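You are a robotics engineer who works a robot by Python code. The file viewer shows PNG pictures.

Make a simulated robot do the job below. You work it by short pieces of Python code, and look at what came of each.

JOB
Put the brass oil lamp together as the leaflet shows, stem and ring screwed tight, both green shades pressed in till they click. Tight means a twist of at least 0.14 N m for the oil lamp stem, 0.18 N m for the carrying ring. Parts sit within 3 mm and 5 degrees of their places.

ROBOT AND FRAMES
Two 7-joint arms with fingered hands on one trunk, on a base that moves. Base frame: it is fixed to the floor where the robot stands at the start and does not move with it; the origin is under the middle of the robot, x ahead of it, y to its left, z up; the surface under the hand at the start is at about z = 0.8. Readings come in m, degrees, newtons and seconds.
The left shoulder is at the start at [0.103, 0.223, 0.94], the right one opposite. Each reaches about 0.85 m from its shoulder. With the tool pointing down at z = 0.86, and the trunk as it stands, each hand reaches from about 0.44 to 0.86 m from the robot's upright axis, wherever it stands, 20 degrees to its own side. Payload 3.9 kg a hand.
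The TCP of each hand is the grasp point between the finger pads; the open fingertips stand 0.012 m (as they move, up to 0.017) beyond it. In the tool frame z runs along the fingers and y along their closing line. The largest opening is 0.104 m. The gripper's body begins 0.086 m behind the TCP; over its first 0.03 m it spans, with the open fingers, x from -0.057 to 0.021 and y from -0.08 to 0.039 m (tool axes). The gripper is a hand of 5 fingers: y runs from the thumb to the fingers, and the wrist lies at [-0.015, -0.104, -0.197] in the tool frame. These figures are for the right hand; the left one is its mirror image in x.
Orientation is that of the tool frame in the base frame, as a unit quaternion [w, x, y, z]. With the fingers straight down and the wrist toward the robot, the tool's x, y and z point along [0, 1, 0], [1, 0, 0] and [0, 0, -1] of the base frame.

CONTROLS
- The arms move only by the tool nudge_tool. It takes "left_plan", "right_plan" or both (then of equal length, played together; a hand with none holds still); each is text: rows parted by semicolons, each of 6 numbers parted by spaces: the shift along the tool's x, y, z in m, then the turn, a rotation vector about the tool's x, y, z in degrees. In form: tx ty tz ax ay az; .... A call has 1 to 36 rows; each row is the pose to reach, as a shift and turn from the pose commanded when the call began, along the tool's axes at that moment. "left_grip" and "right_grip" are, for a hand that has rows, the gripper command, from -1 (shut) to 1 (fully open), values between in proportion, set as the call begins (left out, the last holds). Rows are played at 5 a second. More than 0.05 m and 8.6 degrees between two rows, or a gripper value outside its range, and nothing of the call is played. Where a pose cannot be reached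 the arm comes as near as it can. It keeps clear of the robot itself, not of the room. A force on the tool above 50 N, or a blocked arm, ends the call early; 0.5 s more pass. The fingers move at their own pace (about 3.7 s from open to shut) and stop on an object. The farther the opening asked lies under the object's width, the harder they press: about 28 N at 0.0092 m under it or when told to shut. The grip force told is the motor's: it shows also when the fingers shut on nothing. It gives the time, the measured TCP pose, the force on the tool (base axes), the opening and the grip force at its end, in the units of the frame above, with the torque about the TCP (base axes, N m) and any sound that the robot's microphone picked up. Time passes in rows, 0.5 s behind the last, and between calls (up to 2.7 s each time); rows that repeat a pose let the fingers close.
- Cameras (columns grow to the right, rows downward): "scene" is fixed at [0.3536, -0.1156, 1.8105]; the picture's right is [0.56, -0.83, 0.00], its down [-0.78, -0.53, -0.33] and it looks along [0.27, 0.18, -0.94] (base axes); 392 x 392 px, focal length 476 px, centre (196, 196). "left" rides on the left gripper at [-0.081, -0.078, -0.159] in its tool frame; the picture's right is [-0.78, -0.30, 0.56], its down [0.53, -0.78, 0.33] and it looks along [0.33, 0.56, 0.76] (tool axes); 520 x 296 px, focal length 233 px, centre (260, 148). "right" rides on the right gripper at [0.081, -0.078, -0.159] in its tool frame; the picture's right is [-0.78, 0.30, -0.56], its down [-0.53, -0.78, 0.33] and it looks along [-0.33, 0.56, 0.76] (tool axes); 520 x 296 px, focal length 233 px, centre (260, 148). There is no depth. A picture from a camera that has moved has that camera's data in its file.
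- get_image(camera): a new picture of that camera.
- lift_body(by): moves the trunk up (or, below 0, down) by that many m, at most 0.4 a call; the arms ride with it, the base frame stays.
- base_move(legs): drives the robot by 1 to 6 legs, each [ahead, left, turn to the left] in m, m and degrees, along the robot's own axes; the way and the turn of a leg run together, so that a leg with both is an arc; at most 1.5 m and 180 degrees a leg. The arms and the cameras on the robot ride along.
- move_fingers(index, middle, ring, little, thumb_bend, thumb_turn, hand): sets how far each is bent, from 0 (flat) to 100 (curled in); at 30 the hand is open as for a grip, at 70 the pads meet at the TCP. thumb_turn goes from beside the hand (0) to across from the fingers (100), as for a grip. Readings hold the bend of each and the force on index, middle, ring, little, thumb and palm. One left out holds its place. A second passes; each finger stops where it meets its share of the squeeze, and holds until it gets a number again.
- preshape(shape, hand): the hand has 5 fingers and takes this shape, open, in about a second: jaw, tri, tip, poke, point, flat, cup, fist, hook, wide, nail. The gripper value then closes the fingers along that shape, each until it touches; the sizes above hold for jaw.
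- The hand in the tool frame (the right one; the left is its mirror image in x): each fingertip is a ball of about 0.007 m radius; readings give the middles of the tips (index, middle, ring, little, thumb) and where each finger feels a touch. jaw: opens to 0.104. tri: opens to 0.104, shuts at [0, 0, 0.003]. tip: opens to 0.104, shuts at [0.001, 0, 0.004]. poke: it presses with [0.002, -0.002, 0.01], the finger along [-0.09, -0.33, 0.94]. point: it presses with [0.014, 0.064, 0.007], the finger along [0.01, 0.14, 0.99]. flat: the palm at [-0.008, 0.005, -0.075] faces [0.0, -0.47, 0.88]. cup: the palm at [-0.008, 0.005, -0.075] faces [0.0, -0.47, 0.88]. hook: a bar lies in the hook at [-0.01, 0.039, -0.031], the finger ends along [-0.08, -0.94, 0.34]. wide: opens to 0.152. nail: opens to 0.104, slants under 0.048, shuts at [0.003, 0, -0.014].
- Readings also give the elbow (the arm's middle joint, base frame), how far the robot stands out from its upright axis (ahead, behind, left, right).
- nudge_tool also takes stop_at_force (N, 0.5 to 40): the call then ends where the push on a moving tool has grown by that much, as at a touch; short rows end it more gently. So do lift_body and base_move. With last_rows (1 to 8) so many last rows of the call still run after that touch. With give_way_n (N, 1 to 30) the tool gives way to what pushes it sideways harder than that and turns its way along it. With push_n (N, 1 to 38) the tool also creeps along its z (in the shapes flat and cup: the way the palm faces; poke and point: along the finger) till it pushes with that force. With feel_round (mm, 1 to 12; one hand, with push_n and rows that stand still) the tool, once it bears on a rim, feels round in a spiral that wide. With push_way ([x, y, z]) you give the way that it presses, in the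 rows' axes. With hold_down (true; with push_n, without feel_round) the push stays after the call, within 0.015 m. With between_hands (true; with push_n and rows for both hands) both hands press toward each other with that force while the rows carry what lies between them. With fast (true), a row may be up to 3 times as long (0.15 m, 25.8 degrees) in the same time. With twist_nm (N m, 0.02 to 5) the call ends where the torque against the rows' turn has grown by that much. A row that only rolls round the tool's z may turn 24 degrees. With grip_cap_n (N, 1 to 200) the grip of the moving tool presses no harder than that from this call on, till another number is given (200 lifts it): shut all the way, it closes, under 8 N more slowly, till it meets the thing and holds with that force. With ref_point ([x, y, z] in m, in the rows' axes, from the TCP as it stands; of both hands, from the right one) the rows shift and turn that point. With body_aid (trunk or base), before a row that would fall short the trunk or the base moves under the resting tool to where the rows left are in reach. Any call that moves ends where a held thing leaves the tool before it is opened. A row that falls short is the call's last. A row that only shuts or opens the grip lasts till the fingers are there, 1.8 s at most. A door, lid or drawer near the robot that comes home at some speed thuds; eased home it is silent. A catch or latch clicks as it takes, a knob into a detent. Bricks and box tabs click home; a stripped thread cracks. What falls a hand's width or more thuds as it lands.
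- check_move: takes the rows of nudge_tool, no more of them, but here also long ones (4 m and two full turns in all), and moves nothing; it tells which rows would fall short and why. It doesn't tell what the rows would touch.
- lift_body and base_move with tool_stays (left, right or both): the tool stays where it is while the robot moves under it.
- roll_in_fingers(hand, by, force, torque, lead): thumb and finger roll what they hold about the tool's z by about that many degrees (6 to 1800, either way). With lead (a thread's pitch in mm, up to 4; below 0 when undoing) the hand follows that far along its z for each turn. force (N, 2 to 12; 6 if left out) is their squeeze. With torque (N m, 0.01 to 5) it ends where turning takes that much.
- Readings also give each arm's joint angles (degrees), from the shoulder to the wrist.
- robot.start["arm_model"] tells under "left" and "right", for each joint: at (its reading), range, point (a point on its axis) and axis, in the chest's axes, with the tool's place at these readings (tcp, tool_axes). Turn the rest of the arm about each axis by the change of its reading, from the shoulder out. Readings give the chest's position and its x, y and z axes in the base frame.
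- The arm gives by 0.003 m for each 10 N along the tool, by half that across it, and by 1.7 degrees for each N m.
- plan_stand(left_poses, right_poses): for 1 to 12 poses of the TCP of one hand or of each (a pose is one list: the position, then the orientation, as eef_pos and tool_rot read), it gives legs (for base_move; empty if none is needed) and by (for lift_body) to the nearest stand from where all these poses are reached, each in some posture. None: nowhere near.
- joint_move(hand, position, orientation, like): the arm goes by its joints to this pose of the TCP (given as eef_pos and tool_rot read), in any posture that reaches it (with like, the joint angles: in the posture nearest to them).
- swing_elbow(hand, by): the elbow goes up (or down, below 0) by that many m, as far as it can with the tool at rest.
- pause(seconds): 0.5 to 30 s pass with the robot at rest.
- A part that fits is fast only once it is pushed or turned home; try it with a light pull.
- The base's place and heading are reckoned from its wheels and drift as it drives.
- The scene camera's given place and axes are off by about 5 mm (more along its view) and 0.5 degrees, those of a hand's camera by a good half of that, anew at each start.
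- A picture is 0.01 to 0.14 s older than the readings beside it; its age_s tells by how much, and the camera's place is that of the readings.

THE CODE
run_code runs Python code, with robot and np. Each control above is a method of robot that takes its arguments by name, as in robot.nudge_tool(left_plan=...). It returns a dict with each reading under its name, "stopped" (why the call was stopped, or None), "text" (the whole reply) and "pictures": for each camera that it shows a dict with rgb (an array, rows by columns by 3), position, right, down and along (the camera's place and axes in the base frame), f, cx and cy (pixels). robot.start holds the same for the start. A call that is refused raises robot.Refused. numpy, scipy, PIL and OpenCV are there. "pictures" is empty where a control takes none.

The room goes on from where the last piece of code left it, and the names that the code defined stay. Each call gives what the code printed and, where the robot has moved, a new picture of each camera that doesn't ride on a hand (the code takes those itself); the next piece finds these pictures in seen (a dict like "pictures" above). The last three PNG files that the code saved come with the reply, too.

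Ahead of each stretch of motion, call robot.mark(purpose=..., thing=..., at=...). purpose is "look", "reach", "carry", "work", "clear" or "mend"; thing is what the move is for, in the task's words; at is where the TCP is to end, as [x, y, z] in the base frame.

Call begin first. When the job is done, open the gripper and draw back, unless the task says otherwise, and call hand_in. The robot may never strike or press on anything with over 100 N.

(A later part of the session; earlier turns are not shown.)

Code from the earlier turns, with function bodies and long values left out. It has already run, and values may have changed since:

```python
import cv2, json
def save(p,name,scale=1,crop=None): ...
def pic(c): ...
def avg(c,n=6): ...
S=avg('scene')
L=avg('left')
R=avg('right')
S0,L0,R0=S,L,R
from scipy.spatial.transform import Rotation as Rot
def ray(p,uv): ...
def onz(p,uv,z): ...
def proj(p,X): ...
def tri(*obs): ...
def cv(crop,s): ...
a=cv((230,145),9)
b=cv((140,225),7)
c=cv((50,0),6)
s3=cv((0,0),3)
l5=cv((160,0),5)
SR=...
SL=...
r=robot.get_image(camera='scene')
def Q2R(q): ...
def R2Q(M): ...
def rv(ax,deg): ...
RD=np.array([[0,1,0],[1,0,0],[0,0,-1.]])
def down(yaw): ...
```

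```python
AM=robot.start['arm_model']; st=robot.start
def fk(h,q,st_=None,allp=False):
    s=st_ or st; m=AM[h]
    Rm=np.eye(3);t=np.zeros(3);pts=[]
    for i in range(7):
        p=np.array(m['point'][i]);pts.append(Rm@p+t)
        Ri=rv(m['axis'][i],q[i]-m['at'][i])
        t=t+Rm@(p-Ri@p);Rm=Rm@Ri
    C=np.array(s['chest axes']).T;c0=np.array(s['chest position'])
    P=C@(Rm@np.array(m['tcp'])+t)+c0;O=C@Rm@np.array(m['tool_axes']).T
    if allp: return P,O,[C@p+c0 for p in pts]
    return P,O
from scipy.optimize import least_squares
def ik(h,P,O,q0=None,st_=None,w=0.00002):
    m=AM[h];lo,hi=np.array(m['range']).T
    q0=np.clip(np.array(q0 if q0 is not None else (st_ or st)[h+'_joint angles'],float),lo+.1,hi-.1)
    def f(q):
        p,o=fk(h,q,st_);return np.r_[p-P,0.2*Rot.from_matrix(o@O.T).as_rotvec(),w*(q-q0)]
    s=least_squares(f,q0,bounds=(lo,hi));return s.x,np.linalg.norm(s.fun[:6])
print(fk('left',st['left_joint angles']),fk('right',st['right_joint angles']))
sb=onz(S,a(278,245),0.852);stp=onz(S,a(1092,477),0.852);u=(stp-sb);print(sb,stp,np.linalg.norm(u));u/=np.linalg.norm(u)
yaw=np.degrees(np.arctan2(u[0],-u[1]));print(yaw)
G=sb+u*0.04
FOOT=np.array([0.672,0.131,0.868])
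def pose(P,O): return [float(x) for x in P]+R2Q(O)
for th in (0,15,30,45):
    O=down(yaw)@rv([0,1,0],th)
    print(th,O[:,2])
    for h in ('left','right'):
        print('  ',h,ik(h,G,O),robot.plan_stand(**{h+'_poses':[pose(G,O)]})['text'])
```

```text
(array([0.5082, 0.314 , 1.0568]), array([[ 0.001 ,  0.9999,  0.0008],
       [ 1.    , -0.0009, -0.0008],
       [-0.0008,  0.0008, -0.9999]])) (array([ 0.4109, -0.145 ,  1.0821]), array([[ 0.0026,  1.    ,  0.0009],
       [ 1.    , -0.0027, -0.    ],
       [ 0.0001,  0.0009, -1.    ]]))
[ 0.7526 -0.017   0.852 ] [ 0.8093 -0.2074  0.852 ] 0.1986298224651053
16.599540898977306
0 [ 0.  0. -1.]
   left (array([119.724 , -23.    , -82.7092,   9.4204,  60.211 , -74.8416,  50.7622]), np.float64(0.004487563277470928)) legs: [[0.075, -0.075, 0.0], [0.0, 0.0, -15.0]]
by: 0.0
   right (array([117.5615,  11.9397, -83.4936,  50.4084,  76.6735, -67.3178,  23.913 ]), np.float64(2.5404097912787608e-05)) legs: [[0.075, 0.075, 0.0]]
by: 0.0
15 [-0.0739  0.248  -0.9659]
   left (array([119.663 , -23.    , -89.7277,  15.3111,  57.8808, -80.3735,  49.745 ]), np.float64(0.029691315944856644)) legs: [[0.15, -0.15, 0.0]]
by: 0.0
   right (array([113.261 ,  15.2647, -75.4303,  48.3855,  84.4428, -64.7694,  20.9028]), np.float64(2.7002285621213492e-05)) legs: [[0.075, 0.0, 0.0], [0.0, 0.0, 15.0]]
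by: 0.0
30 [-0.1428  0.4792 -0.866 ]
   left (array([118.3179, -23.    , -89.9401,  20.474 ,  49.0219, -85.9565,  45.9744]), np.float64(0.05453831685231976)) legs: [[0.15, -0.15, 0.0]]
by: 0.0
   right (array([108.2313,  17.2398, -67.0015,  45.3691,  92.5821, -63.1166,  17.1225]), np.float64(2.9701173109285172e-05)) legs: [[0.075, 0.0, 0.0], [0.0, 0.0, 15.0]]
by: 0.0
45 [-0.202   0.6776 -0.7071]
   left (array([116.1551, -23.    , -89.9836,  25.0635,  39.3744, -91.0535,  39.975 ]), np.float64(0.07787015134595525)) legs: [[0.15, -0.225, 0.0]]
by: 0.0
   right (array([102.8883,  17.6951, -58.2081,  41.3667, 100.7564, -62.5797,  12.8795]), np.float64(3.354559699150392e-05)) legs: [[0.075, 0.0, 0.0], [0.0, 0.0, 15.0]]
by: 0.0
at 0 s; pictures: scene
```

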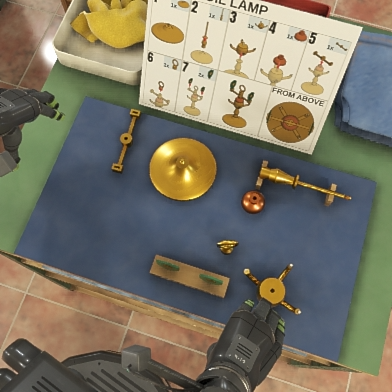

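```python
def upr(yw,th): # right hand, stem upright, grasp tilt th
    return down(yw)@rv([0,1,0],th-90)
TH=40
Rp=[pose(G,down(yaw)@rv([0,1,0],TH)),pose(FOOT+[0,0,0.05],upr(60,TH)),pose(FOOT+[0,0,0.05],upr(120,TH)),pose([.672,.131,1.055],down(30)),pose([.545,-.166,.865],down(40)),pose([.672,.131,1.135],down(40)),
pose([.693,-.038,.845],down(30)),pose([.577,-.042,.86],down(30)),pose([.47,.03,.9],down(16)),pose([.725,.175,1.13],down(40)),pose([.62,.087,1.13],down(40))]
Lp=[pose([.652,.271,.845],down(-70)),pose([.672,.131,1.10],down(-50)),pose([.655,.18,.85],down(-50))]
print(robot.plan_stand(right_poses=Rp,left_poses=Lp)['text'])
for p in Rp: print(np.array(p),robot.plan_stand(right_poses=[p])['text'].replace('\n',' '))
for p in Lp: print(np.array(p),robot.plan_stand(left_poses=[p])['text'].replace('\n',' '))
q=None
for yw in range(0,220,20):
    q,e=ik('right',FOOT+[0,0,0.05],upr(yw,TH),q);print(yw,upr(yw,TH)[:,2],q.round(0),round(e,4),fk('right',q,allp=True)[2][5])
```

```text
legs: None
by: None
[ 0.764  -0.0553  0.852  -0.2742  0.5616  0.7534  0.2044] legs: [[0.075, 0.0, 0.0], [0.0, 0.0, 15.0]] by: 0.0
[ 0.672   0.131   0.918   0.4082  0.2346  0.8754 -0.1094] legs: [[0.0, 0.075, 0.0]] by: 0.0
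[ 0.672   0.131   0.918   0.4082 -0.2346  0.8754  0.1094] legs: [[0.075, 0.0, 0.0]] by: 0.0
[0.672 0.131 1.055 0.    0.5   0.866 0.   ] legs: [[0.075, 0.075, 0.0], [0.0, 0.0, 15.0]] by: 0.0
[ 0.545  -0.166   0.865   0.      0.4226  0.9063  0.    ] legs: [] by: 0.0
[0.672  0.131  1.135  0.     0.4226 0.9063 0.    ] legs: [[0.075, 0.15, 0.0], [0.0, 0.0, 15.0]] by: 0.1
[ 0.693 -0.038  0.845  0.     0.5    0.866  0.   ] legs: [[0.075, 0.0, 0.0]] by: 0.0
[ 0.577 -0.042  0.86   0.     0.5    0.866  0.   ] legs: [] by: 0.0
[0.47   0.03   0.9    0.     0.6018 0.7986 0.    ] legs: [] by: 0.0
[0.725  0.175  1.13   0.     0.4226 0.9063 0.    ] legs: [[0.075, 0.15, 0.0], [0.0, 0.0, 30.0]] by: 0.2
[0.62   0.087  1.13   0.     0.4226 0.9063 0.    ] legs: [[0.075, 0.075, 0.0]] by: 0.2
[0.652  0.271  0.845  0.     0.9848 0.1736 0.    ] legs: [[0.075, 0.0, 0.0]] by: 0.0
[0.672  0.131  1.1    0.     0.9397 0.342  0.    ] legs: [[0.075, 0.0, 0.0], [0.0, 0.0, -15.0]] by: 0.1
[0.655  0.18   0.85   0.     0.9397 0.342  0.    ] legs: [] by: 0.0
0 [ 0.     -0.766  -0.6428] [ 125.  -23.  -90.   45.   46. -100.   36.] 0.0625 [0.5163 0.1957 1.0563]
20 [ 0.262  -0.7198 -0.6428] [125. -23. -90.  46.  45. -93.  25.] 0.0222 [0.5099 0.1989 1.0543]
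40 [ 0.4924 -0.5868 -0.6428] [125. -16. -89.  58.  46. -84.  17.] 0.0 [0.5011 0.1722 1.0564]
60 [ 0.6634 -0.383  -0.6428] [123.  -4. -86.  74.  48. -72.   7.] 0.0 [0.4973 0.1112 1.0563]
80 [ 0.7544 -0.133  -0.6428] [120.   5. -83.  80.  56. -57. -11.] 0.0 [0.5146 0.0527 1.0563]
100 [ 0.7544  0.133  -0.6428] [114.  10. -75.  78.  75. -49. -44.] 0.0 [0.5509 0.0036 1.0563]
120 [ 0.6634  0.383  -0.6428] [107.   8. -63.  68.  96. -58. -83.] 0.0 [ 0.6017 -0.0302  1.0563]
140 [ 0.4924  0.5868 -0.6428] [ 108.    0.  -54.   46.  109.  -76. -114.] 0.0 [ 0.6611 -0.0445  1.0563]
160 [ 0.262   0.7198 -0.6428] [ 118.  -14.  -50.    7.  113.  -97. -145.] 0.0157 [ 0.6997 -0.0451  1.0527]
180 [ 0.      0.766  -0.6428] [ 117.  -14.  -52.    7.  115. -106. -157.] 0.0564 [ 0.7    -0.0438  1.0494]
200 [-0.262   0.7198 -0.6428] [ 118.  -15.  -56.    7.  115. -114. -169.] 0.096 [ 0.6959 -0.0333  1.0539]
at 0 s; pictures: scene
```

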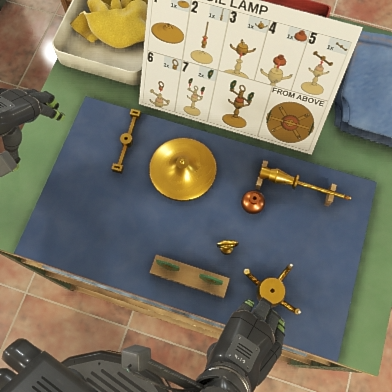

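```python
CMD={h:(np.array(st[h+'_eef_pos']),Q2R(st[h+'_tool_rot'])) for h in ('left','right')}
def rows(h,poses):
    P0,O0=CMD[h];out=[]
    for P,O in poses:
        t=O0.T@(np.array(P)-P0);w=np.degrees(Rot.from_matrix(O0.T@O).as_rotvec())
        out.append(' '.join('%.5f'%x for x in t)+' '+' '.join('%.3f'%x for x in w))
    return '; '.join(out)
def chk(h,poses): return robot.check_move(**{h+'_plan':rows(h,poses)})['text']
for p in Rp: print(np.array(p[:3]),chk('right',[(p[:3],Q2R(p[3:]))]))
for p in Lp: print(np.array(p[:3]),chk('left',[(p[:3],Q2R(p[3:]))]))
```

```text
[ 0.764  -0.0553  0.852 ] every row is in reach
right fingertips at the last pose, as now bent (base frame): [[0.817, -0.034, 0.855], [0.822, -0.046, 0.843], [0.826, -0.061, 0.836], [0.831, -0.084, 0.84], [0.706, -0.073, 0.852]]
[0.672 0.131 0.918] every row is in reach
right fingertips at the last pose, as now bent (base frame): [[0.699, 0.18, 0.913], [0.71, 0.175, 0.925], [0.717, 0.171, 0.941], [0.711, 0.172, 0.965], [0.643, 0.078, 0.918]]
[0.672 0.131 0.918] every row is in reach
right fingertips at the last pose, as now bent (base frame): [[0.641, 0.179, 0.913], [0.651, 0.186, 0.925], [0.658, 0.189, 0.941], [0.655, 0.185, 0.965], [0.702, 0.079, 0.918]]
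[0.672 0.131 1.055] right hand would fall short: row 1 (row 1: the arm is stretched; short by 0.023 m and 2.0 degrees; no clear posture reaches the last pose from here; it does with the base 0.1 m ahead and 0.0 to the left; it does with the tool turned by [29.0, -8.0, 0.0] degrees about the base axes; with body_aid the robot looks for a place from which the rows are in reach)
right fingertips at the last pose, as now bent (base frame): [[0.719, 0.163, 1.054], [0.728, 0.149, 1.053], [0.737, 0.134, 1.057], [0.742, 0.12, 1.076], [0.62, 0.1, 1.055]]
[ 0.545 -0.166  0.865] every row is in reach
right fingertips at the last pose, as now bent (base frame): [[0.585, -0.126, 0.863], [0.596, -0.138, 0.862], [0.607, -0.151, 0.866], [0.615, -0.164, 0.885], [0.499, -0.205, 0.864]]
[0.672 0.131 1.135] right hand would fall short: row 1 (row 1: the arm is stretched; short by 0.069 m and 7.0 degrees; no clear posture reaches the last pose from here; it does with the base 0.1 m ahead and 0.0 to the left and the trunk moved by 0.15; it does with the tool turned by [19.0, -23.0, 0.0] degrees about the base axes; with body_aid the robot looks for a place from which the rows are in reach)
right fingertips at the last pose, as now bent (base frame): [[0.712, 0.171, 1.134], [0.724, 0.159, 1.133], [0.735, 0.146, 1.137], [0.743, 0.133, 1.156], [0.626, 0.091, 1.135]]
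[ 0.693 -0.038  0.845] every row is in reach
right fingertips at the last pose, as now bent (base frame): [[0.74, -0.006, 0.844], [0.749, -0.02, 0.843], [0.757, -0.035, 0.847], [0.763, -0.049, 0.866], [0.641, -0.069, 0.845]]
[ 0.577 -0.042  0.86 ] every row is in reach
right fingertips at the last pose, as now bent (base frame): [[0.624, -0.009, 0.859], [0.633, -0.024, 0.858], [0.641, -0.038, 0.862], [0.647, -0.052, 0.881], [0.525, -0.073, 0.859]]
[0.47 0.03 0.9 ] every row is in reach
right fingertips at the last pose, as now bent (base frame): [[0.524, 0.05, 0.899], [0.529, 0.034, 0.898], [0.534, 0.018, 0.902], [0.536, 0.003, 0.921], [0.413, 0.013, 0.899]]
[0.725 0.175 1.13 ] right hand would fall short: row 1 (row 1: the arm is stretched; short by 0.13 m and 12.0 degrees; no clear posture reaches the last pose from here; it does with the base 0.2 m ahead and 0.0 to the left and the trunk moved by 0.15; with body_aid the robot looks for a place from which the rows are in reach)
right fingertips at the last pose, as now bent (base frame): [[0.765, 0.215, 1.129], [0.777, 0.203, 1.128], [0.788, 0.19, 1.132], [0.796, 0.177, 1.151], [0.679, 0.135, 1.13]]
[0.62  0.087 1.13 ] right hand would fall short: row 1 (row 1: the arm is stretched; short by 0.005 m and 1.0 degrees; the last pose is in reach with the trunk moved by 0.05 m; with body_aid the robot looks for a place from which the rows are in reach)
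right fingertips at the last pose, as now bent (base frame): [[0.66, 0.127, 1.129], [0.672, 0.115, 1.128], [0.683, 0.102, 1.132], [0.691, 0.089, 1.151], [0.574, 0.048, 1.13]]
[0.652 0.271 0.845] every row is in reach
left fingertips at the last pose, as now bent (base frame): [[0.667, 0.214, 0.843], [0.683, 0.219, 0.842], [0.699, 0.224, 0.846], [0.712, 0.231, 0.865], [0.632, 0.326, 0.844]]
[0.672 0.131 1.1  ] every row is in reach
left fingertips at the last pose, as now bent (base frame): [[0.704, 0.082, 1.098], [0.718, 0.092, 1.097], [0.732, 0.102, 1.101], [0.741, 0.114, 1.12], [0.634, 0.175, 1.099]]
[0.655 0.18  0.85 ] every row is in reach
left fingertips at the last pose, as now bent (base frame): [[0.688, 0.131, 0.848], [0.702, 0.141, 0.847], [0.715, 0.151, 0.851], [0.725, 0.163, 0.87], [0.617, 0.224, 0.849]]
at 0 s; pictures: scene
```

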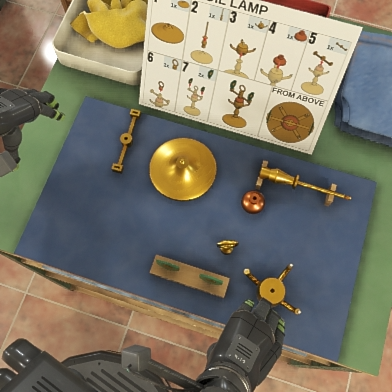

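```python
def ortho(p,z,x0,x1,y0,y1,res=0.001):
    xs=np.arange(x1,x0,-res)-res/2;ys=np.arange(y1,y0,-res)-res/2
    X,Y=np.meshgrid(xs,ys,indexing='ij');uv=proj(p,np.stack([X,Y,np.full_like(X,z)],-1))-0.5
    return np.clip(cv2.remap(p['rgb'].astype(np.float32),uv[...,0].astype(np.float32),uv[...,1].astype(np.float32),cv2.INTER_CUBIC),0,255)
save(S,'a.png',4,(0,230,392,392));save(R,'b.png',5,(0,140,310,296))
```

```text
at 0 s; pictures: a.png, b.png
```

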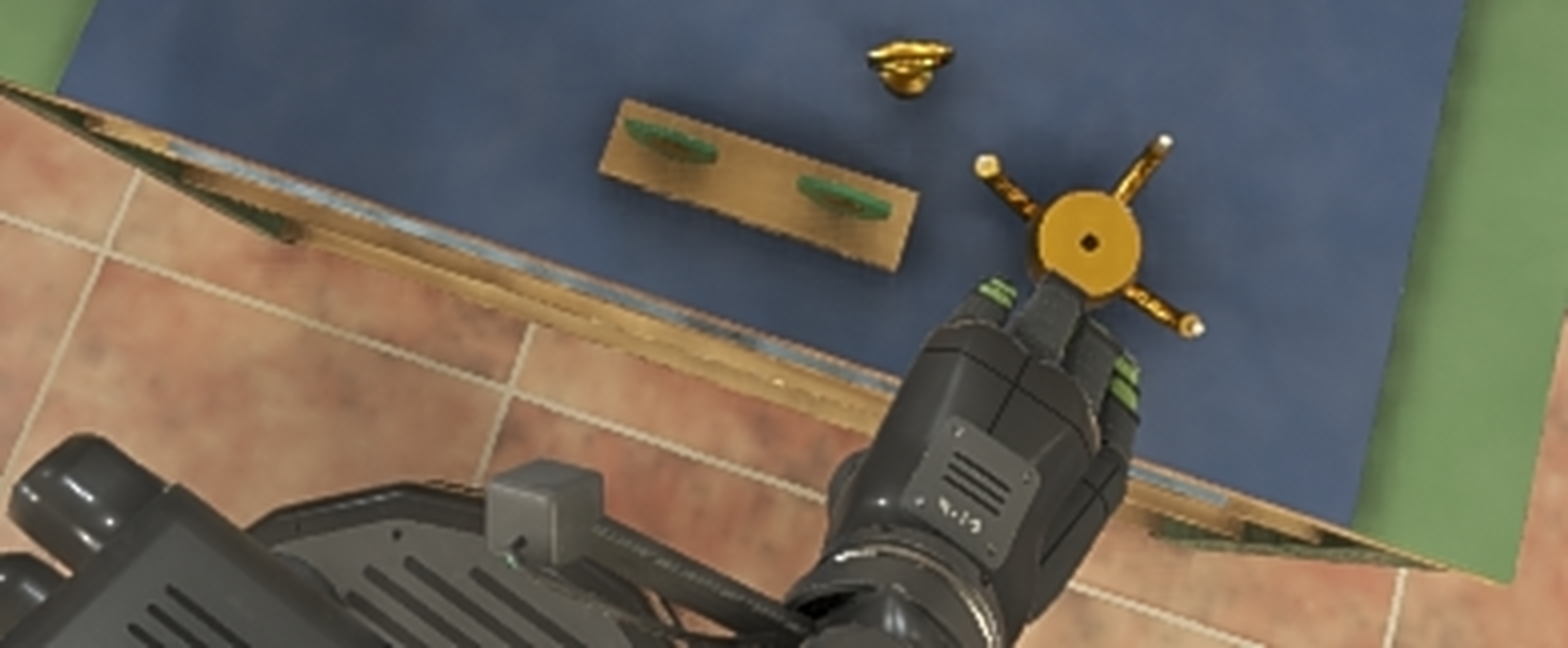

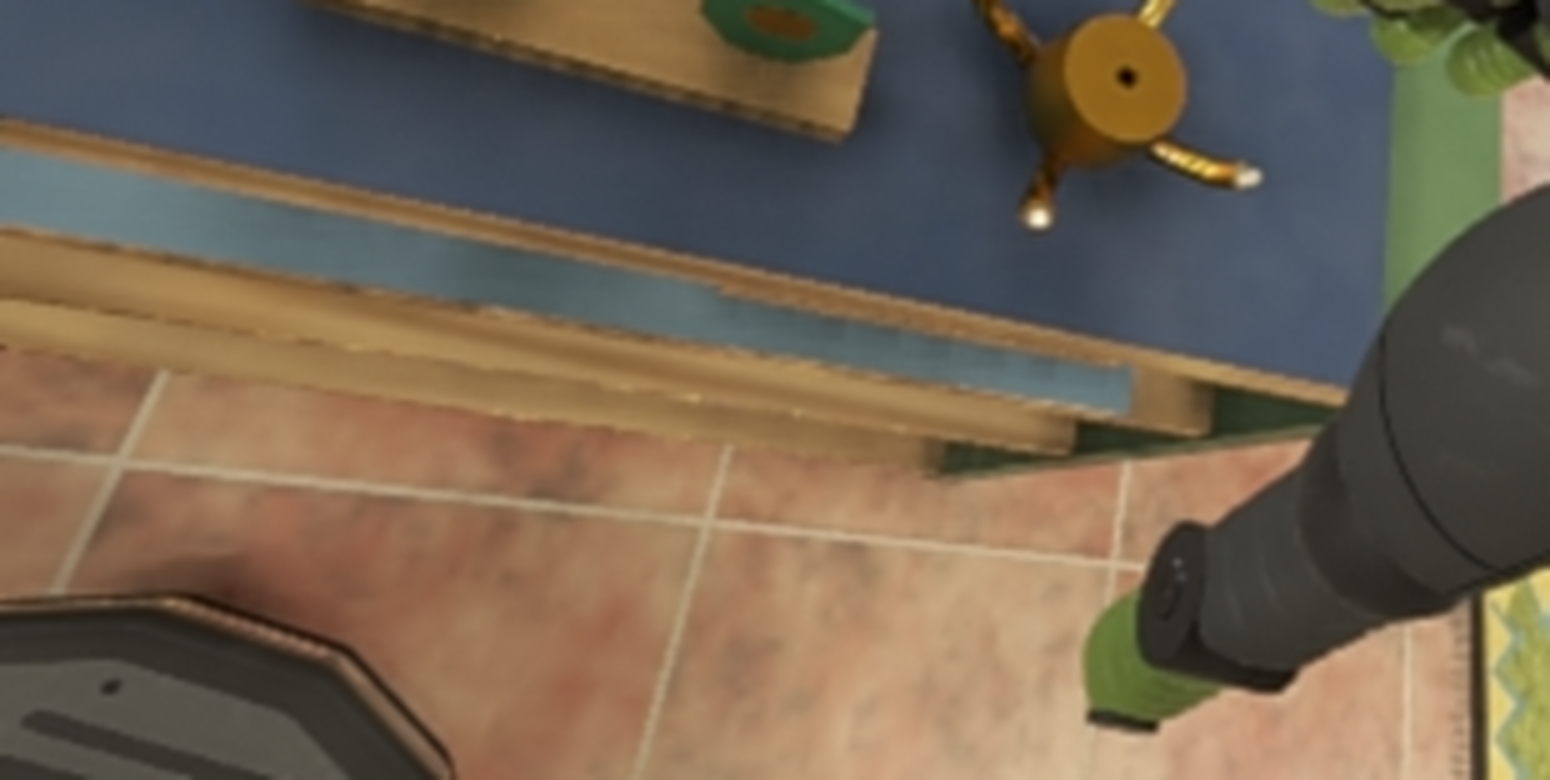

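```python
import time
print(tri((S,(396/4,230+535/4)),(R,(110/5,140+686/5))))
for uv in [(400,483),(275,512)]: print(onz(S,(uv[0]/4,230+uv[1]/4),0.25))
for uv in [(180,595),(345,650),(452,760)]: print(onz(R,(uv[0]/5,140+uv[1]/5),0.25))
t0=time.time()
dirn=np.array([np.cos(np.radians(25)),np.sin(np.radians(25)),0])
for z in (1.135,1.25):
  for d in np.arange(0.48,0.68,0.02):
    P=np.array([0.103,-0.223,z])+d*dirn
    t=chk('right',[(P,down(30))]).split('\n')[0]
    print(z,round(d,2),t[35:260])
print(time.time()-t0)
```

```text
(array([ 0.3847, -0.1284,  1.8677]), array([0.0248, 0.0248]))
[0.2116 0.1493 0.25  ]
[0.1406 0.2167 0.25  ]
[0.2672 0.0443 0.25  ]
[ 0.2677 -0.0472  0.25  ]
[ 0.2332 -0.135   0.25  ]
1.135 0.48 
1.135 0.5 
1.135 0.52 
1.135 0.54 
1.135 0.56 
1.135 0.58 
1.135 0.6 (row 1: the arm is stretched; short by 0.005 m and 0.0 degrees; the last pose is in reach with the trunk moved by 0.05 m; with body_aid the robot looks for a place from which the rows are in reach)
1.135 0.62 (row 1: the arm is stretched; short by 0.02 m and 2.0 degrees; the last pose is in reach with the trunk moved by 0.1 m; with body_aid the robot looks for a place from which the rows are in reach)
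1.135 0.64 (row 1: the arm is stretched; short by 0.038 m and 3.0 degrees; the last pose is in reach with the trunk moved by 0.25 m; with body_aid the robot looks for a place from which the rows are in reach)
1.135 0.66 (row 1: the arm is stretched; short by 0.056 m and 5.0 degrees; no clear posture reaches the last pose from here; it does with the base 0.1 m ahead and 0.0 to the left and the trunk moved by 0.15; it does with the tool turned
1.135 0.68 (row 1: the arm is stretched; short by 0.075 m and 6.0 degrees; no clear posture reaches the last pose from here; it does with the base 0.1 m ahead and 0.0 to the left and the trunk moved by 0.3; it does with the tool turned 
1.25 0.48 (row 1: the arm is stretched; short by 0.004 m and 0.0 degrees; the last pose is in reach with the trunk moved by 0.1 m; with body_aid the robot looks for a place from which the rows are in reach)
1.25 0.5 (row 1: the arm is stretched; short by 0.015 m and 2.0 degrees; the last pose is in reach with the trunk moved by 0.15 m; with body_aid the robot looks for a place from which the rows are in reach)
1.25 0.52 (row 1: the arm is stretched; short by 0.028 m and 3.0 degrees; the last pose is in reach with the trunk moved by 0.15 m; with body_aid the robot looks for a place from which the rows are in reach)
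1.25 0.54 (row 1: the arm is stretched; short by 0.041 m and 4.0 degrees; the last pose is in reach with the trunk moved by 0.2 m; with body_aid the robot looks for a place from which the rows are in reach)
1.25 0.56 (row 1: the arm is stretched; short by 0.055 m and 5.0 degrees; the last pose is in reach with the trunk moved by 0.15 m; with body_aid the robot looks for a place from which the rows are in reach)
1.25 0.58 (row 1: the arm is stretched; short by 0.069 m and 6.0 degrees; the last pose is in reach with the trunk moved by 0.2 m; with body_aid the robot looks for a place from which the rows are in reach)
1.25 0.6 (row 1: the arm is stretched; short by 0.084 m and 7.0 degrees; the last pose is in reach with the trunk moved by 0.25 m; with body_aid the robot looks for a place from which the rows are in reach)
1.25 0.62 (row 1: the arm is stretched; short by 0.099 m and 9.0 degrees; the last pose is in reach with the trunk moved by 0.3 m; with body_aid the robot looks for a place from which the rows are in reach)
1.25 0.64 (row 1: the arm is stretched; short by 0.114 m and 10.0 degrees; no clear posture reaches the last pose from here; it does with the base 0.1 m ahead and 0.0 to the left and the trunk moved by 0.3; with body_aid the robot look
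1.25 0.66 (row 1: the arm is stretched; short by 0.13 m and 10.0 degrees; no clear posture reaches the last pose from here; it does with the base 0.1 m ahead and 0.0 to the left and the trunk moved by 0.3; with body_aid the robot looks
1.25 0.68 (row 1: the arm is stretched; short by 0.147 m and 11.0 degrees; no clear posture reaches the last pose from here; it does with the base 0.2 m ahead and 0.0 to the left and the trunk moved by 0.15; with body_aid the robot loo
6.649815320968628
at 0 s; pictures: scene
```

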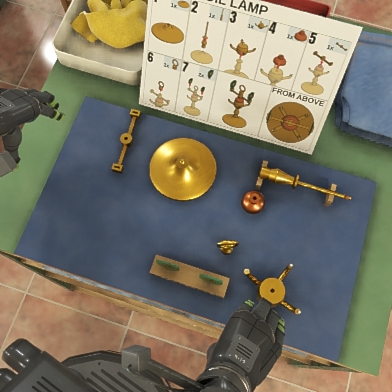

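```python
PICS={}  # name -> picture with the tool pose at which it was taken
def tag(p,cam,s):
    p['cam']=cam
    if cam!='scene': p['P']=np.array(s[cam+'_eef_pos']);p['O']=Q2R(s[cam+'_tool_rot'])
    return p
PICS['S0']=tag(S0,'scene',st);PICS['L0']=tag(L0,'left',st);PICS['R0']=tag(R0,'right',st)
def snap(name,n=6):
    cam={'S':'scene','L':'left','R':'right'}[name[0]]
    PICS[name]=tag(avg(cam,n),cam,st);return PICS[name]
def sync(*hs):
    for h in hs or ('left','right'): CMD[h]=(np.array(st[h+'_eef_pos']),Q2R(st[h+'_tool_rot']))
robot.mark(purpose='reach',thing='oil lamp stem',at=[0.49,0.02,1.08])
st=robot.base_move(legs=[[0.068,0.084,10]]);print(st['text'])
if not st['stopped']:
    st=robot.lift_body(by=0.16,tool_stays='both');print(st['text'])
sync()
save(snap('L1'),'l.png',2);save(snap('R1'),'r.png',2);save(snap('S1'),'s.png',2)
```

```text
t: 1.9
left_eef_pos: [0.5027, 0.4859, 1.0562]
left_tool_rot: [0.001, 0.643, 0.766, -0.001]
left_contact_force: [0.2, -0.6, 0.7]
left_torque: [0.04, 0.0, 0.0]
left_gripper_width: 0.1037
left_grasp_force: 0.1
left_shape: jaw
left_bend: [30.0, 30.0, 30.0, 30.0, 30.0, 97.0]
left_finger forces: [0.0, 0.1, 0.0, 0.1, 0.0, 0.0]
left_fingertips: [[-0.0057, 0.0577, 0.0035], [0.011, 0.0592, 0.0043], [0.0276, 0.0602, 0.0003], [0.0433, 0.0562, -0.0192], [-0.0005, -0.0589, 0.0027]]
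left_joint angles: [127.0, 54.1, -49.7, 97.3, 81.1, -115.3, 37.3]
left_elbow: [0.2623, 0.6089, 1.0177]
right_eef_pos: [0.4877, 0.0162, 1.0823]
right_tool_rot: [0.0, 0.642, 0.766, -0.001]
right_contact_force: [-0.2, -1.7, -0.9]
right_torque: [0.02, 0.05, -0.01]
right_gripper_width: 0.1037
right_grasp_force: 0.0
right_shape: jaw
right_bend: [30.0, 30.0, 30.0, 30.0, 30.0, 97.0]
right_finger forces: [0.1, 0.0, 0.0, 0.0, 0.1, 0.1]
right_fingertips: [[0.0072, 0.0585, 0.0031], [-0.0114, 0.0589, 0.0035], [-0.0279, 0.0582, 0.0003], [-0.0428, 0.0567, -0.0193], [0.0004, -0.0585, 0.0017]]
right_joint angles: [148.3, 38.8, -63.9, 108.7, 101.0, -115.3, 72.8]
right_elbow: [0.4267, -0.2654, 1.1168]
trunk travel left (down, up): [-0.083, 0.309]
robot x, y, heading: [0.0576, 0.0878, 10.2]
stands out: [0.585, 0.45, 0.558, 0.488]
chest position: [0.123, 0.0988, 0.9521]
chest axes: [[0.9289, 0.1653, -0.3314], [-0.1753, 0.9845, -0.0003], [0.3262, 0.0584, 0.9435]]
t: 5.0
left_eef_pos: [0.5031, 0.4861, 1.0544]
left_tool_rot: [0.001, 0.643, 0.766, -0.001]
left_contact_force: [0.6, 0.0, 0.9]
left_torque: [-0.01, 0.0, 0.0]
left_gripper_width: 0.1037
left_grasp_force: 0.0
left_shape: jaw
left_bend: [30.0, 30.0, 30.0, 30.0, 30.0, 97.0]
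left_finger forces: [0.0, 0.1, 0.0, 0.1, 0.0, 0.1]
left_fingertips: [[-0.0057, 0.0577, 0.0035], [0.011, 0.0592, 0.0043], [0.0276, 0.0602, 0.0003], [0.0433, 0.0562, -0.0192], [-0.0005, -0.0589, 0.0027]]
left_joint angles: [91.4, 63.4, -61.5, 107.2, 71.4, -87.0, 39.9]
left_elbow: [0.1621, 0.6228, 1.124]
right_eef_pos: [0.4879, 0.0166, 1.0794]
right_tool_rot: [-0.001, 0.642, 0.766, -0.002]
right_contact_force: [1.0, 0.8, -0.7]
right_torque: [0.03, 0.0, -0.02]
right_gripper_width: 0.1037
right_grasp_force: 0.1
right_shape: jaw
right_bend: [30.0, 30.0, 30.0, 30.0, 30.0, 97.0]
right_finger forces: [0.0, 0.0, 0.1, 0.1, 0.1, 0.0]
right_fingertips: [[0.0072, 0.0585, 0.0031], [-0.0114, 0.0589, 0.0035], [-0.0279, 0.0582, 0.0003], [-0.0428, 0.0567, -0.0193], [0.0004, -0.0585, 0.0017]]
right_joint angles: [116.0, 47.5, -80.7, 126.5, 80.2, -94.4, 77.9]
right_elbow: [0.3837, -0.3123, 1.2125]
trunk travel left (down, up): [-0.243, 0.149]
robot x, y, heading: [0.0576, 0.0878, 10.2]
stands out: [0.586, 0.397, 0.584, 0.518]
chest position: [0.0515, 0.0867, 1.128]
chest axes: [[0.9812, 0.1746, -0.0822], [-0.1753, 0.9845, -0.0006], [0.0809, 0.015, 0.9966]]
at 5 s; pictures: scene, l.png, r.png, s.png
```

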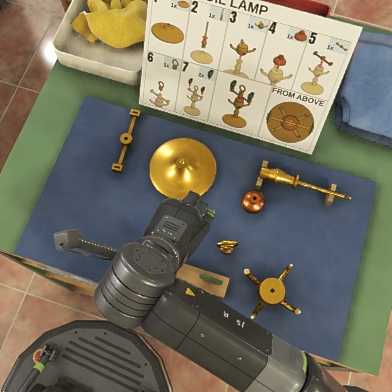

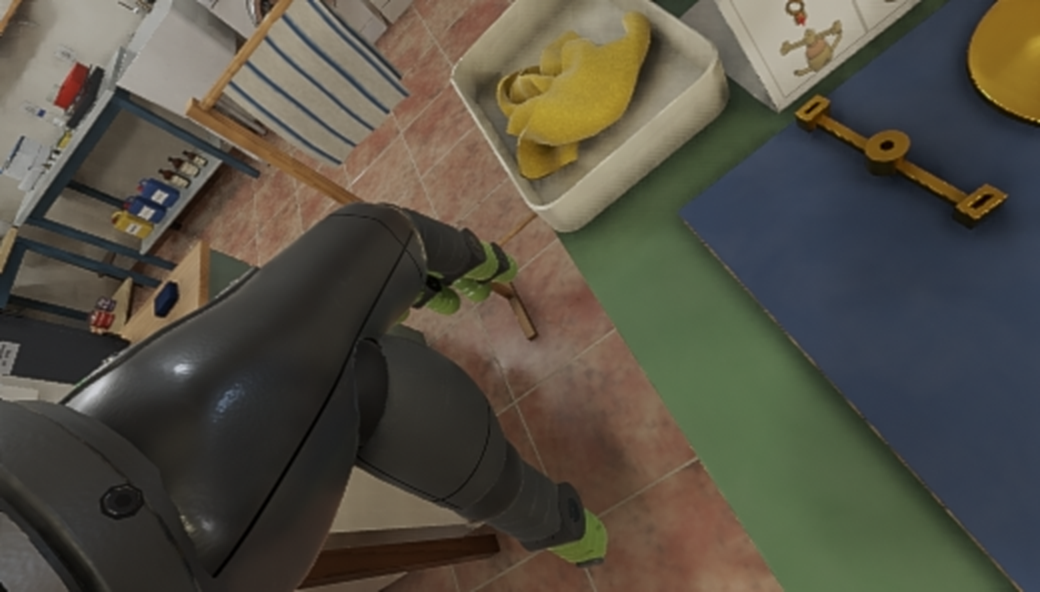

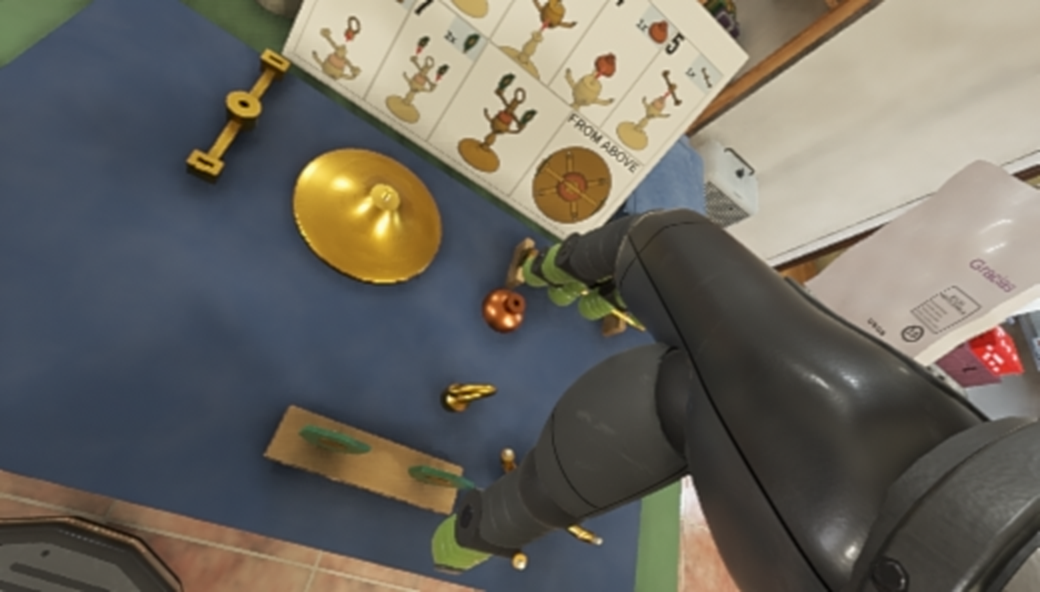

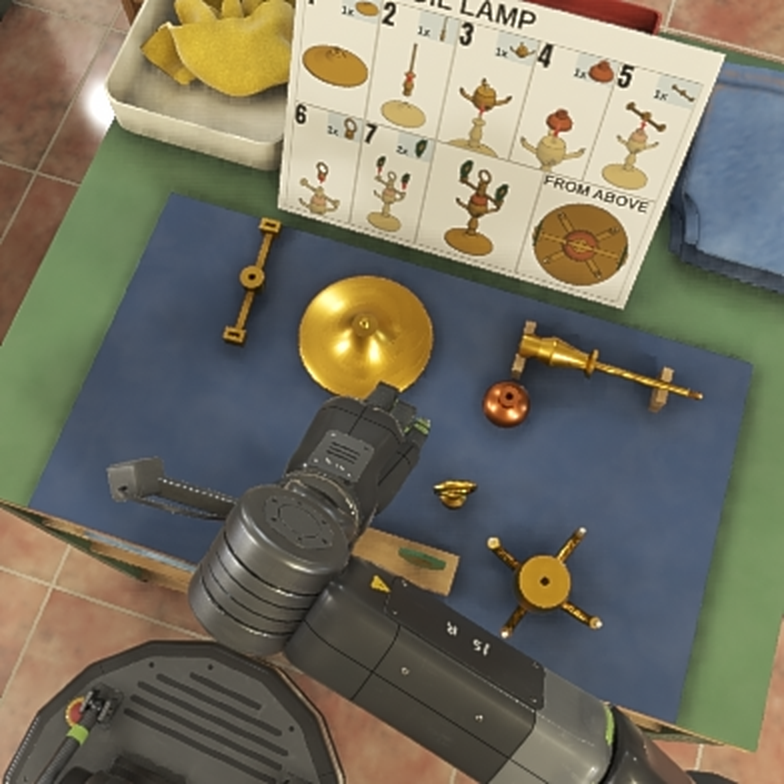

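```python
for p in Rp: print(np.array(p[:3]),chk('right',[(p[:3],Q2R(p[3:]))]).split('\n')[0][:230],ik('right',np.array(p[:3]),Q2R(p[3:]))[0].round())
for p in Lp: print(np.array(p[:3]),chk('left',[(p[:3],Q2R(p[3:]))]).split('\n')[0][:230],ik('left',np.array(p[:3]),Q2R(p[3:]))[0].round())
save(PICS['R1'],'a.png',8,(85,15,235,150));save(PICS['R1'],'b.png',8,(125,135,285,290));save(PICS['R1'],'c.png',8,(200,0,380,125))
```

```text
[ 0.764  -0.0553  0.852 ] every row is in reach [ 68.  37. -54.  45. 105. -55.  -6.]
[0.672 0.131 0.918] every row is in reach [ 104.   20. -115.   98.   31.  -62.   37.]
[0.672 0.131 0.918] every row is in reach [ 69.  36. -62.  86.  94. -45. -94.]
[0.672 0.131 1.055] every row is in reach [105.  25. -84.  78.  77. -72.  35.]
[ 0.545 -0.166  0.865] every row is in reach [ 92.  83. -99. 115.  82. -43.   5.]
[0.672 0.131 1.135] every row is in reach [110.  21. -77.  67.  85. -78.  18.]
[ 0.693 -0.038  0.845] every row is in reach [ 87.  48. -93.  85.  70. -46.  25.]
[ 0.577 -0.042  0.86 ] every row is in reach [ 90.  61. -98. 115.  57. -52.  46.]
[0.47 0.03 0.9 ] every row is in reach [ 94.  48. -96. 136.  48. -82.  86.]
[0.725 0.175 1.13 ] every row is in reach [110.   6. -76.  39.  85. -75.   4.]
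[0.62  0.087 1.13 ] every row is in reach [110.  33. -76.  86.  86. -79.  25.]
[0.652 0.271 0.845] every row is in reach [ 74.  16. -58.  49.  89. -74. -57.]
[0.672 0.131 1.1  ] every row is in reach [101.  -0. -60.  44.  83. -80. -17.]
[0.655 0.18  0.85 ] every row is in reach [ 75.  14. -69.  63.  77. -60. -18.]
at 5 s; pictures: scene, a.png, b.png, c.png
```

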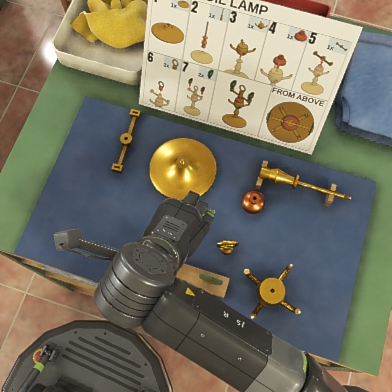

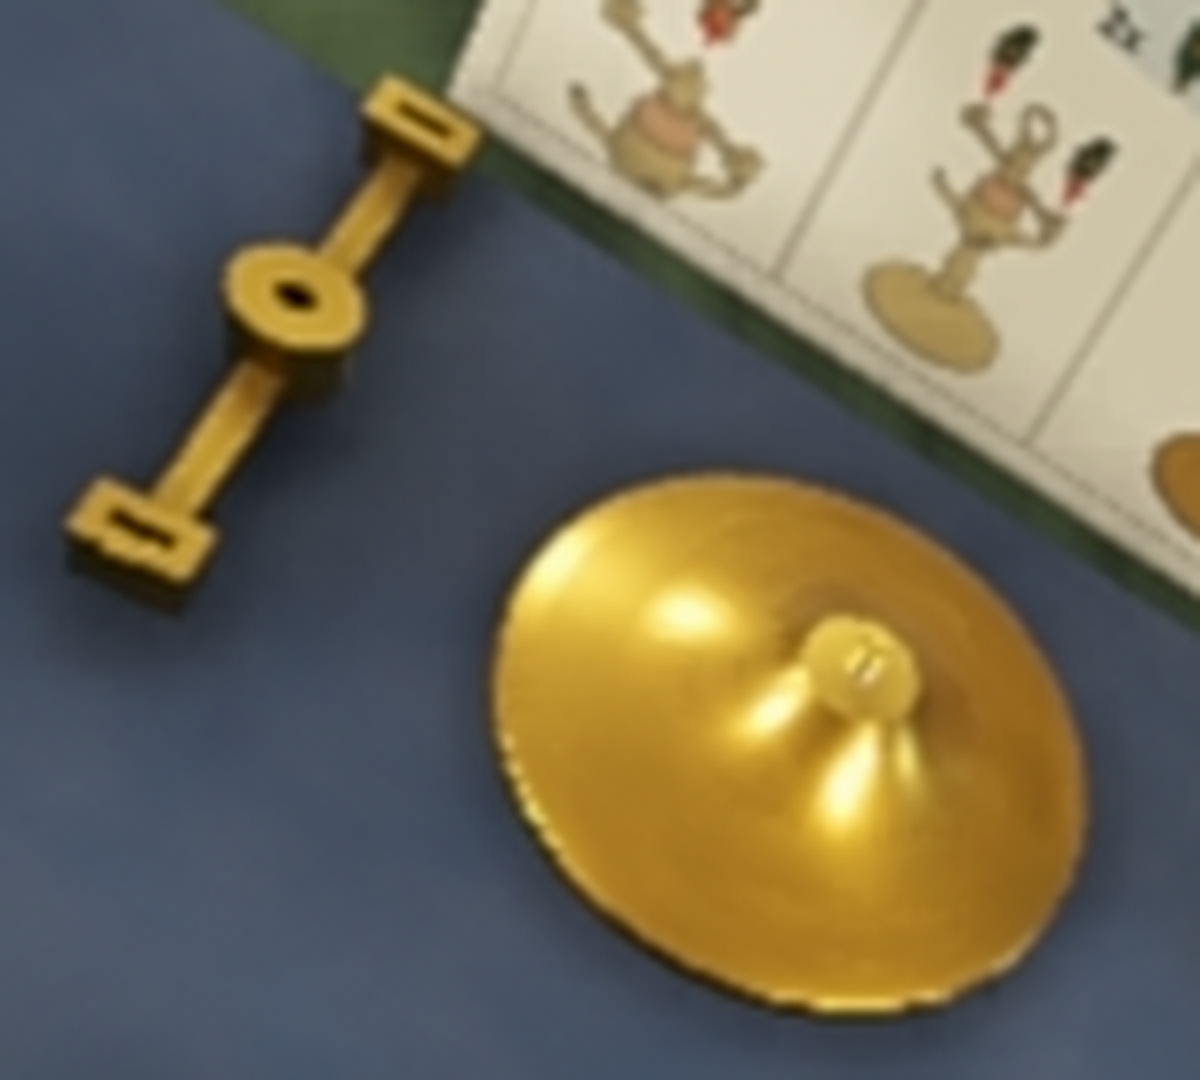

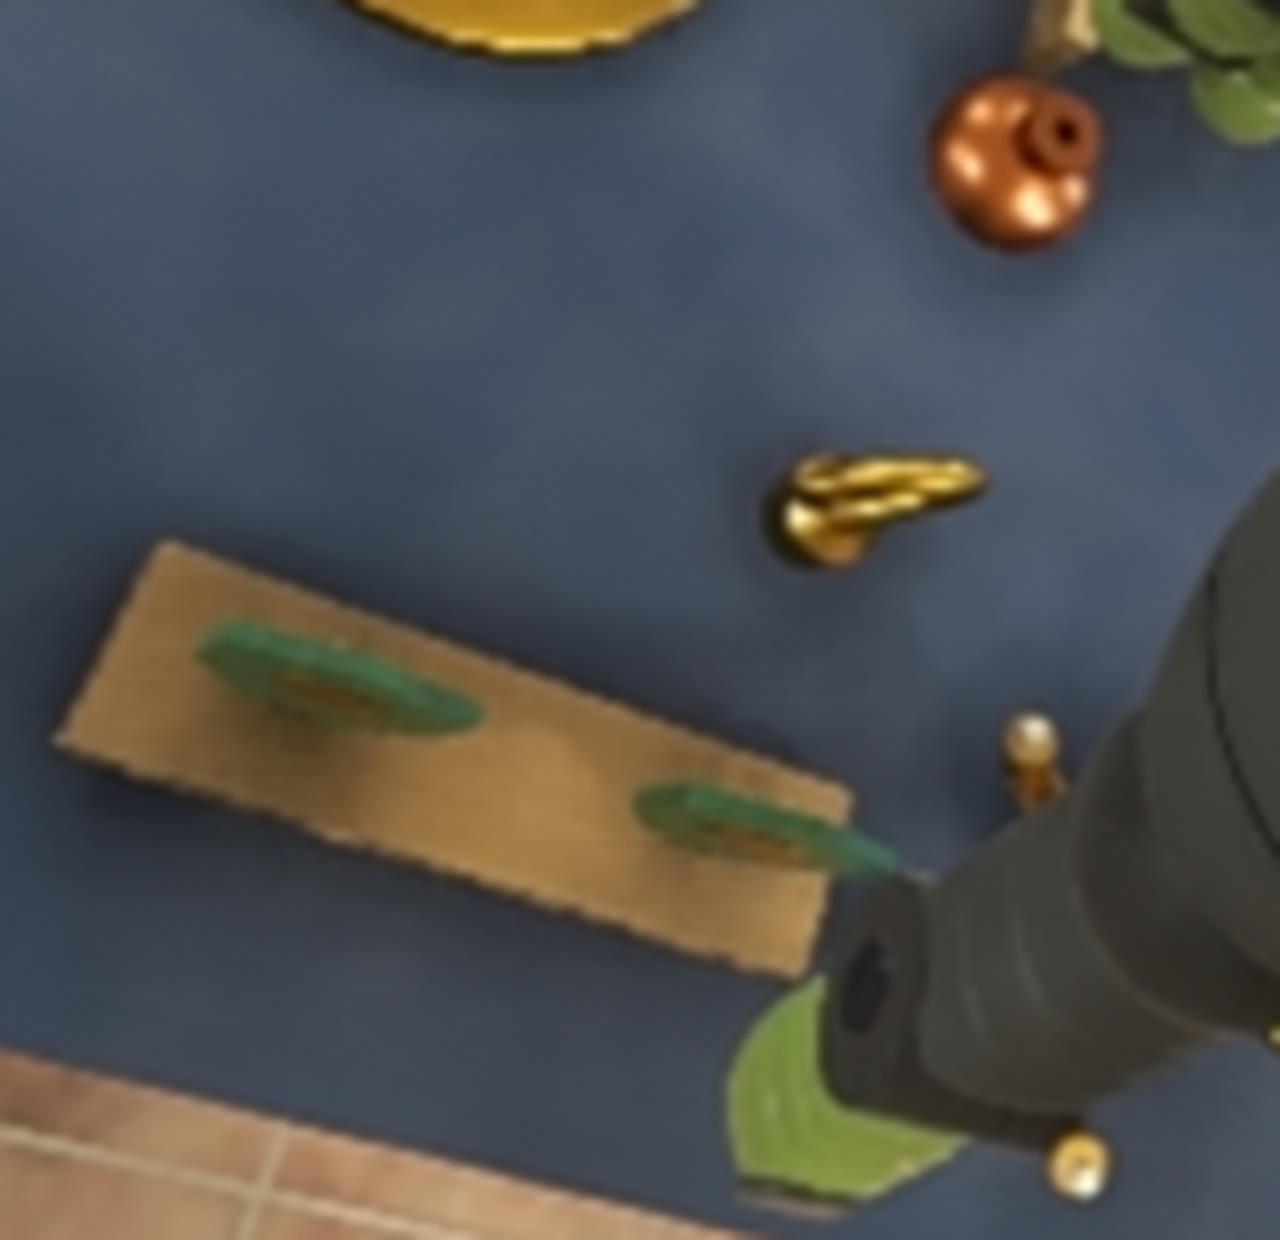

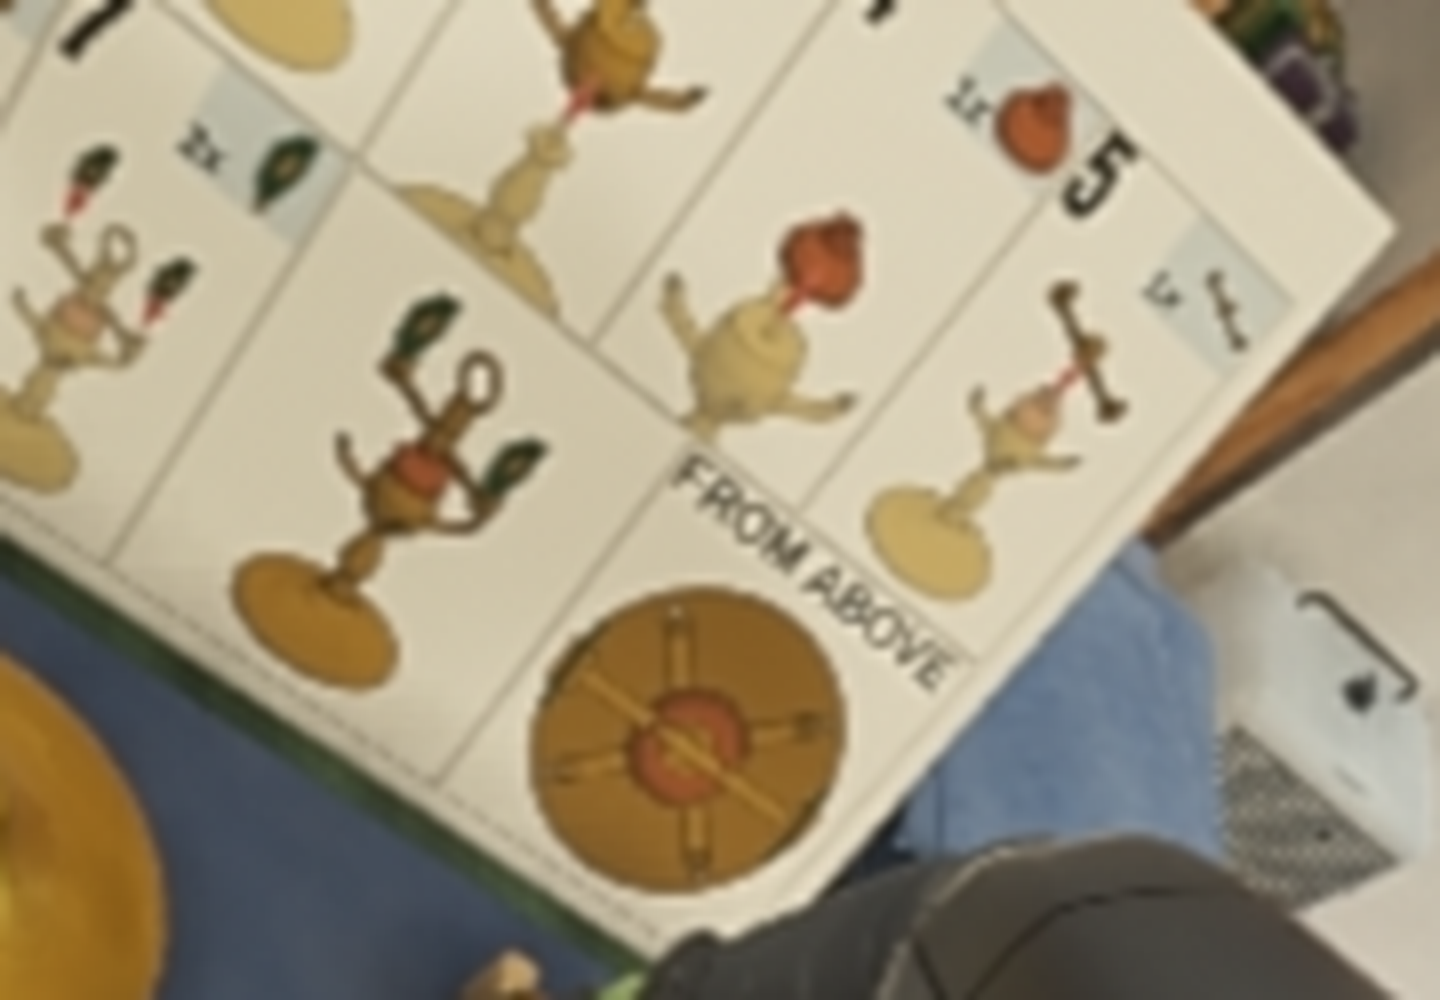

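```python
from scipy.spatial.transform import Slerp
from scipy.ndimage import gaussian_filter1d
def show(r,*hs):
    print('t',r.get('t'),'stopped:',r['stopped'])
    known=('t:','left_','right_','trunk travel','robot x','stands out','chest')
    for l in r['text'].split('\n'):
        if not l.startswith(known): print('  >>',l)
    for h in hs:
        print(' ',h,'pos',r[h+'_eef_pos'],'F',r[h+'_contact_force'],'T',r[h+'_torque'],'w',r[h+'_gripper_width'],'g',r[h+'_grasp_force'],'ff',r[h+'_finger forces'],'bend',r[h+'_bend'],'q',r[h+'_joint angles'])
        for k in r:
            if k.startswith(h) and k[len(h)+1:] not in ('eef_pos','tool_rot','contact_force','torque','gripper_width','grasp_force','shape','bend','finger forces','fingertips','joint angles','elbow'): print('   ',k,r[k])
def path(h,wps,n=None,v=0.04,w=7.0,smooth=0.06):
    pts=[CMD[h]]+[(np.array(P,float),O) for P,O in wps]
    seg=[max(np.linalg.norm(b[0]-a[0])/v,np.degrees(Rot.from_matrix(a[1].T@b[1]).magnitude())/w,1e-4) for a,b in zip(pts,pts[1:])]
    s=np.r_[0,np.cumsum(seg)];tot=s[-1]
    if n is None: n=max(2,int(np.ceil(tot*1.3)))
    g=np.linspace(0,tot,401);P=np.stack([np.interp(g,s,[p[0][i] for p in pts]) for i in range(3)],1)
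    if len(wps)>1 and smooth:
        Pp=np.r_[2*P[0]-P[:0:-1],P,2*P[-1]-P[-2::-1]];P=gaussian_filter1d(Pp,smooth*400,axis=0)[400:801]
    sl=Slerp(s,Rot.from_matrix([p[1] for p in pts]))
    t=np.arange(1,n+1)/n;a=0.22
    e=np.where(t<a,t*t/(2*a),np.where(t>1-a,1-a-(1-t)**2/(2*a),t-a/2))/(1-a)
    return [(np.array([np.interp(x*tot,g,P[:,i]) for i in range(3)]),sl(min(x*tot,tot)).as_matrix()) for x in e]
LOG=[]
def play(pl,quiet=False,**kw):
    global st
    args={h+'_plan':rows(h,p) for h,p in pl.items()}
    r=robot.nudge_tool(**args,**kw);st=r;LOG.append(r['text'])
    for h,p in pl.items():
        if r['stopped'] or any(k in kw for k in ('push_n','give_way_n')) or np.linalg.norm(p[-1][0]-r[h+'_eef_pos'])>0.006: sync(h)
        else: CMD[h]=p[-1]
    if not quiet:
        show(r,*pl.keys())
        for h,p in pl.items(): print('   off',h,(np.array(r[h+'_eef_pos'])-p[-1][0]).round(4),np.degrees(Rot.from_matrix(Q2R(r[h+'_tool_rot'])@p[-1][1].T).as_rotvec()).round(2))
    return r
def plan(left=None,right=None,n=None,**pk):
    w={h:x for h,x in (('left',left),('right',right)) if x is not None}
    if n is None: n=max(len(path(h,x,**pk)) for h,x in w.items())
    return {h:path(h,x,n=n,**pk) for h,x in w.items()}
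def check(pl):
    t=robot.check_move(**{h+'_plan':rows(h,p) for h,p in pl.items()})['text']
    print(len(next(iter(pl.values()))),'rows:',' | '.join(l for l in t.split('\n') if 'fingertips' not in l));return t.startswith('every row')
def gv(w): return float(np.clip(2*w/0.104-1,-1,1))
robot.mark(purpose='reach',thing='oil lamp stem',at=[float(x) for x in G])
st=robot.preshape(shape='tri',hand='right');show(st,'right');print(st['right_fingertips'])
```

```text
t 5.9 stopped: None
  right pos [0.4886, 0.0163, 1.0803] F [-0.8, 0.4, -1.1] T [-0.01, 0.0, 0.05] w 0.1022 g 0.1 ff [0.0, 0.0, 0.1, 0.0, 0.1, 0.0] bend [31.0, 30.0, 92.0, 92.0, 30.0, 97.0] q [116.1, 47.5, -80.7, 126.5, 80.2, -94.4, 77.9]
[[0.0081, 0.0579, 0.003], [-0.01, 0.0587, 0.0042], [-0.0252, -0.0076, -0.0499], [-0.0373, -0.0088, -0.0562], [0.0004, -0.0585, 0.0017]]
at 6 s; pictures: scene
```

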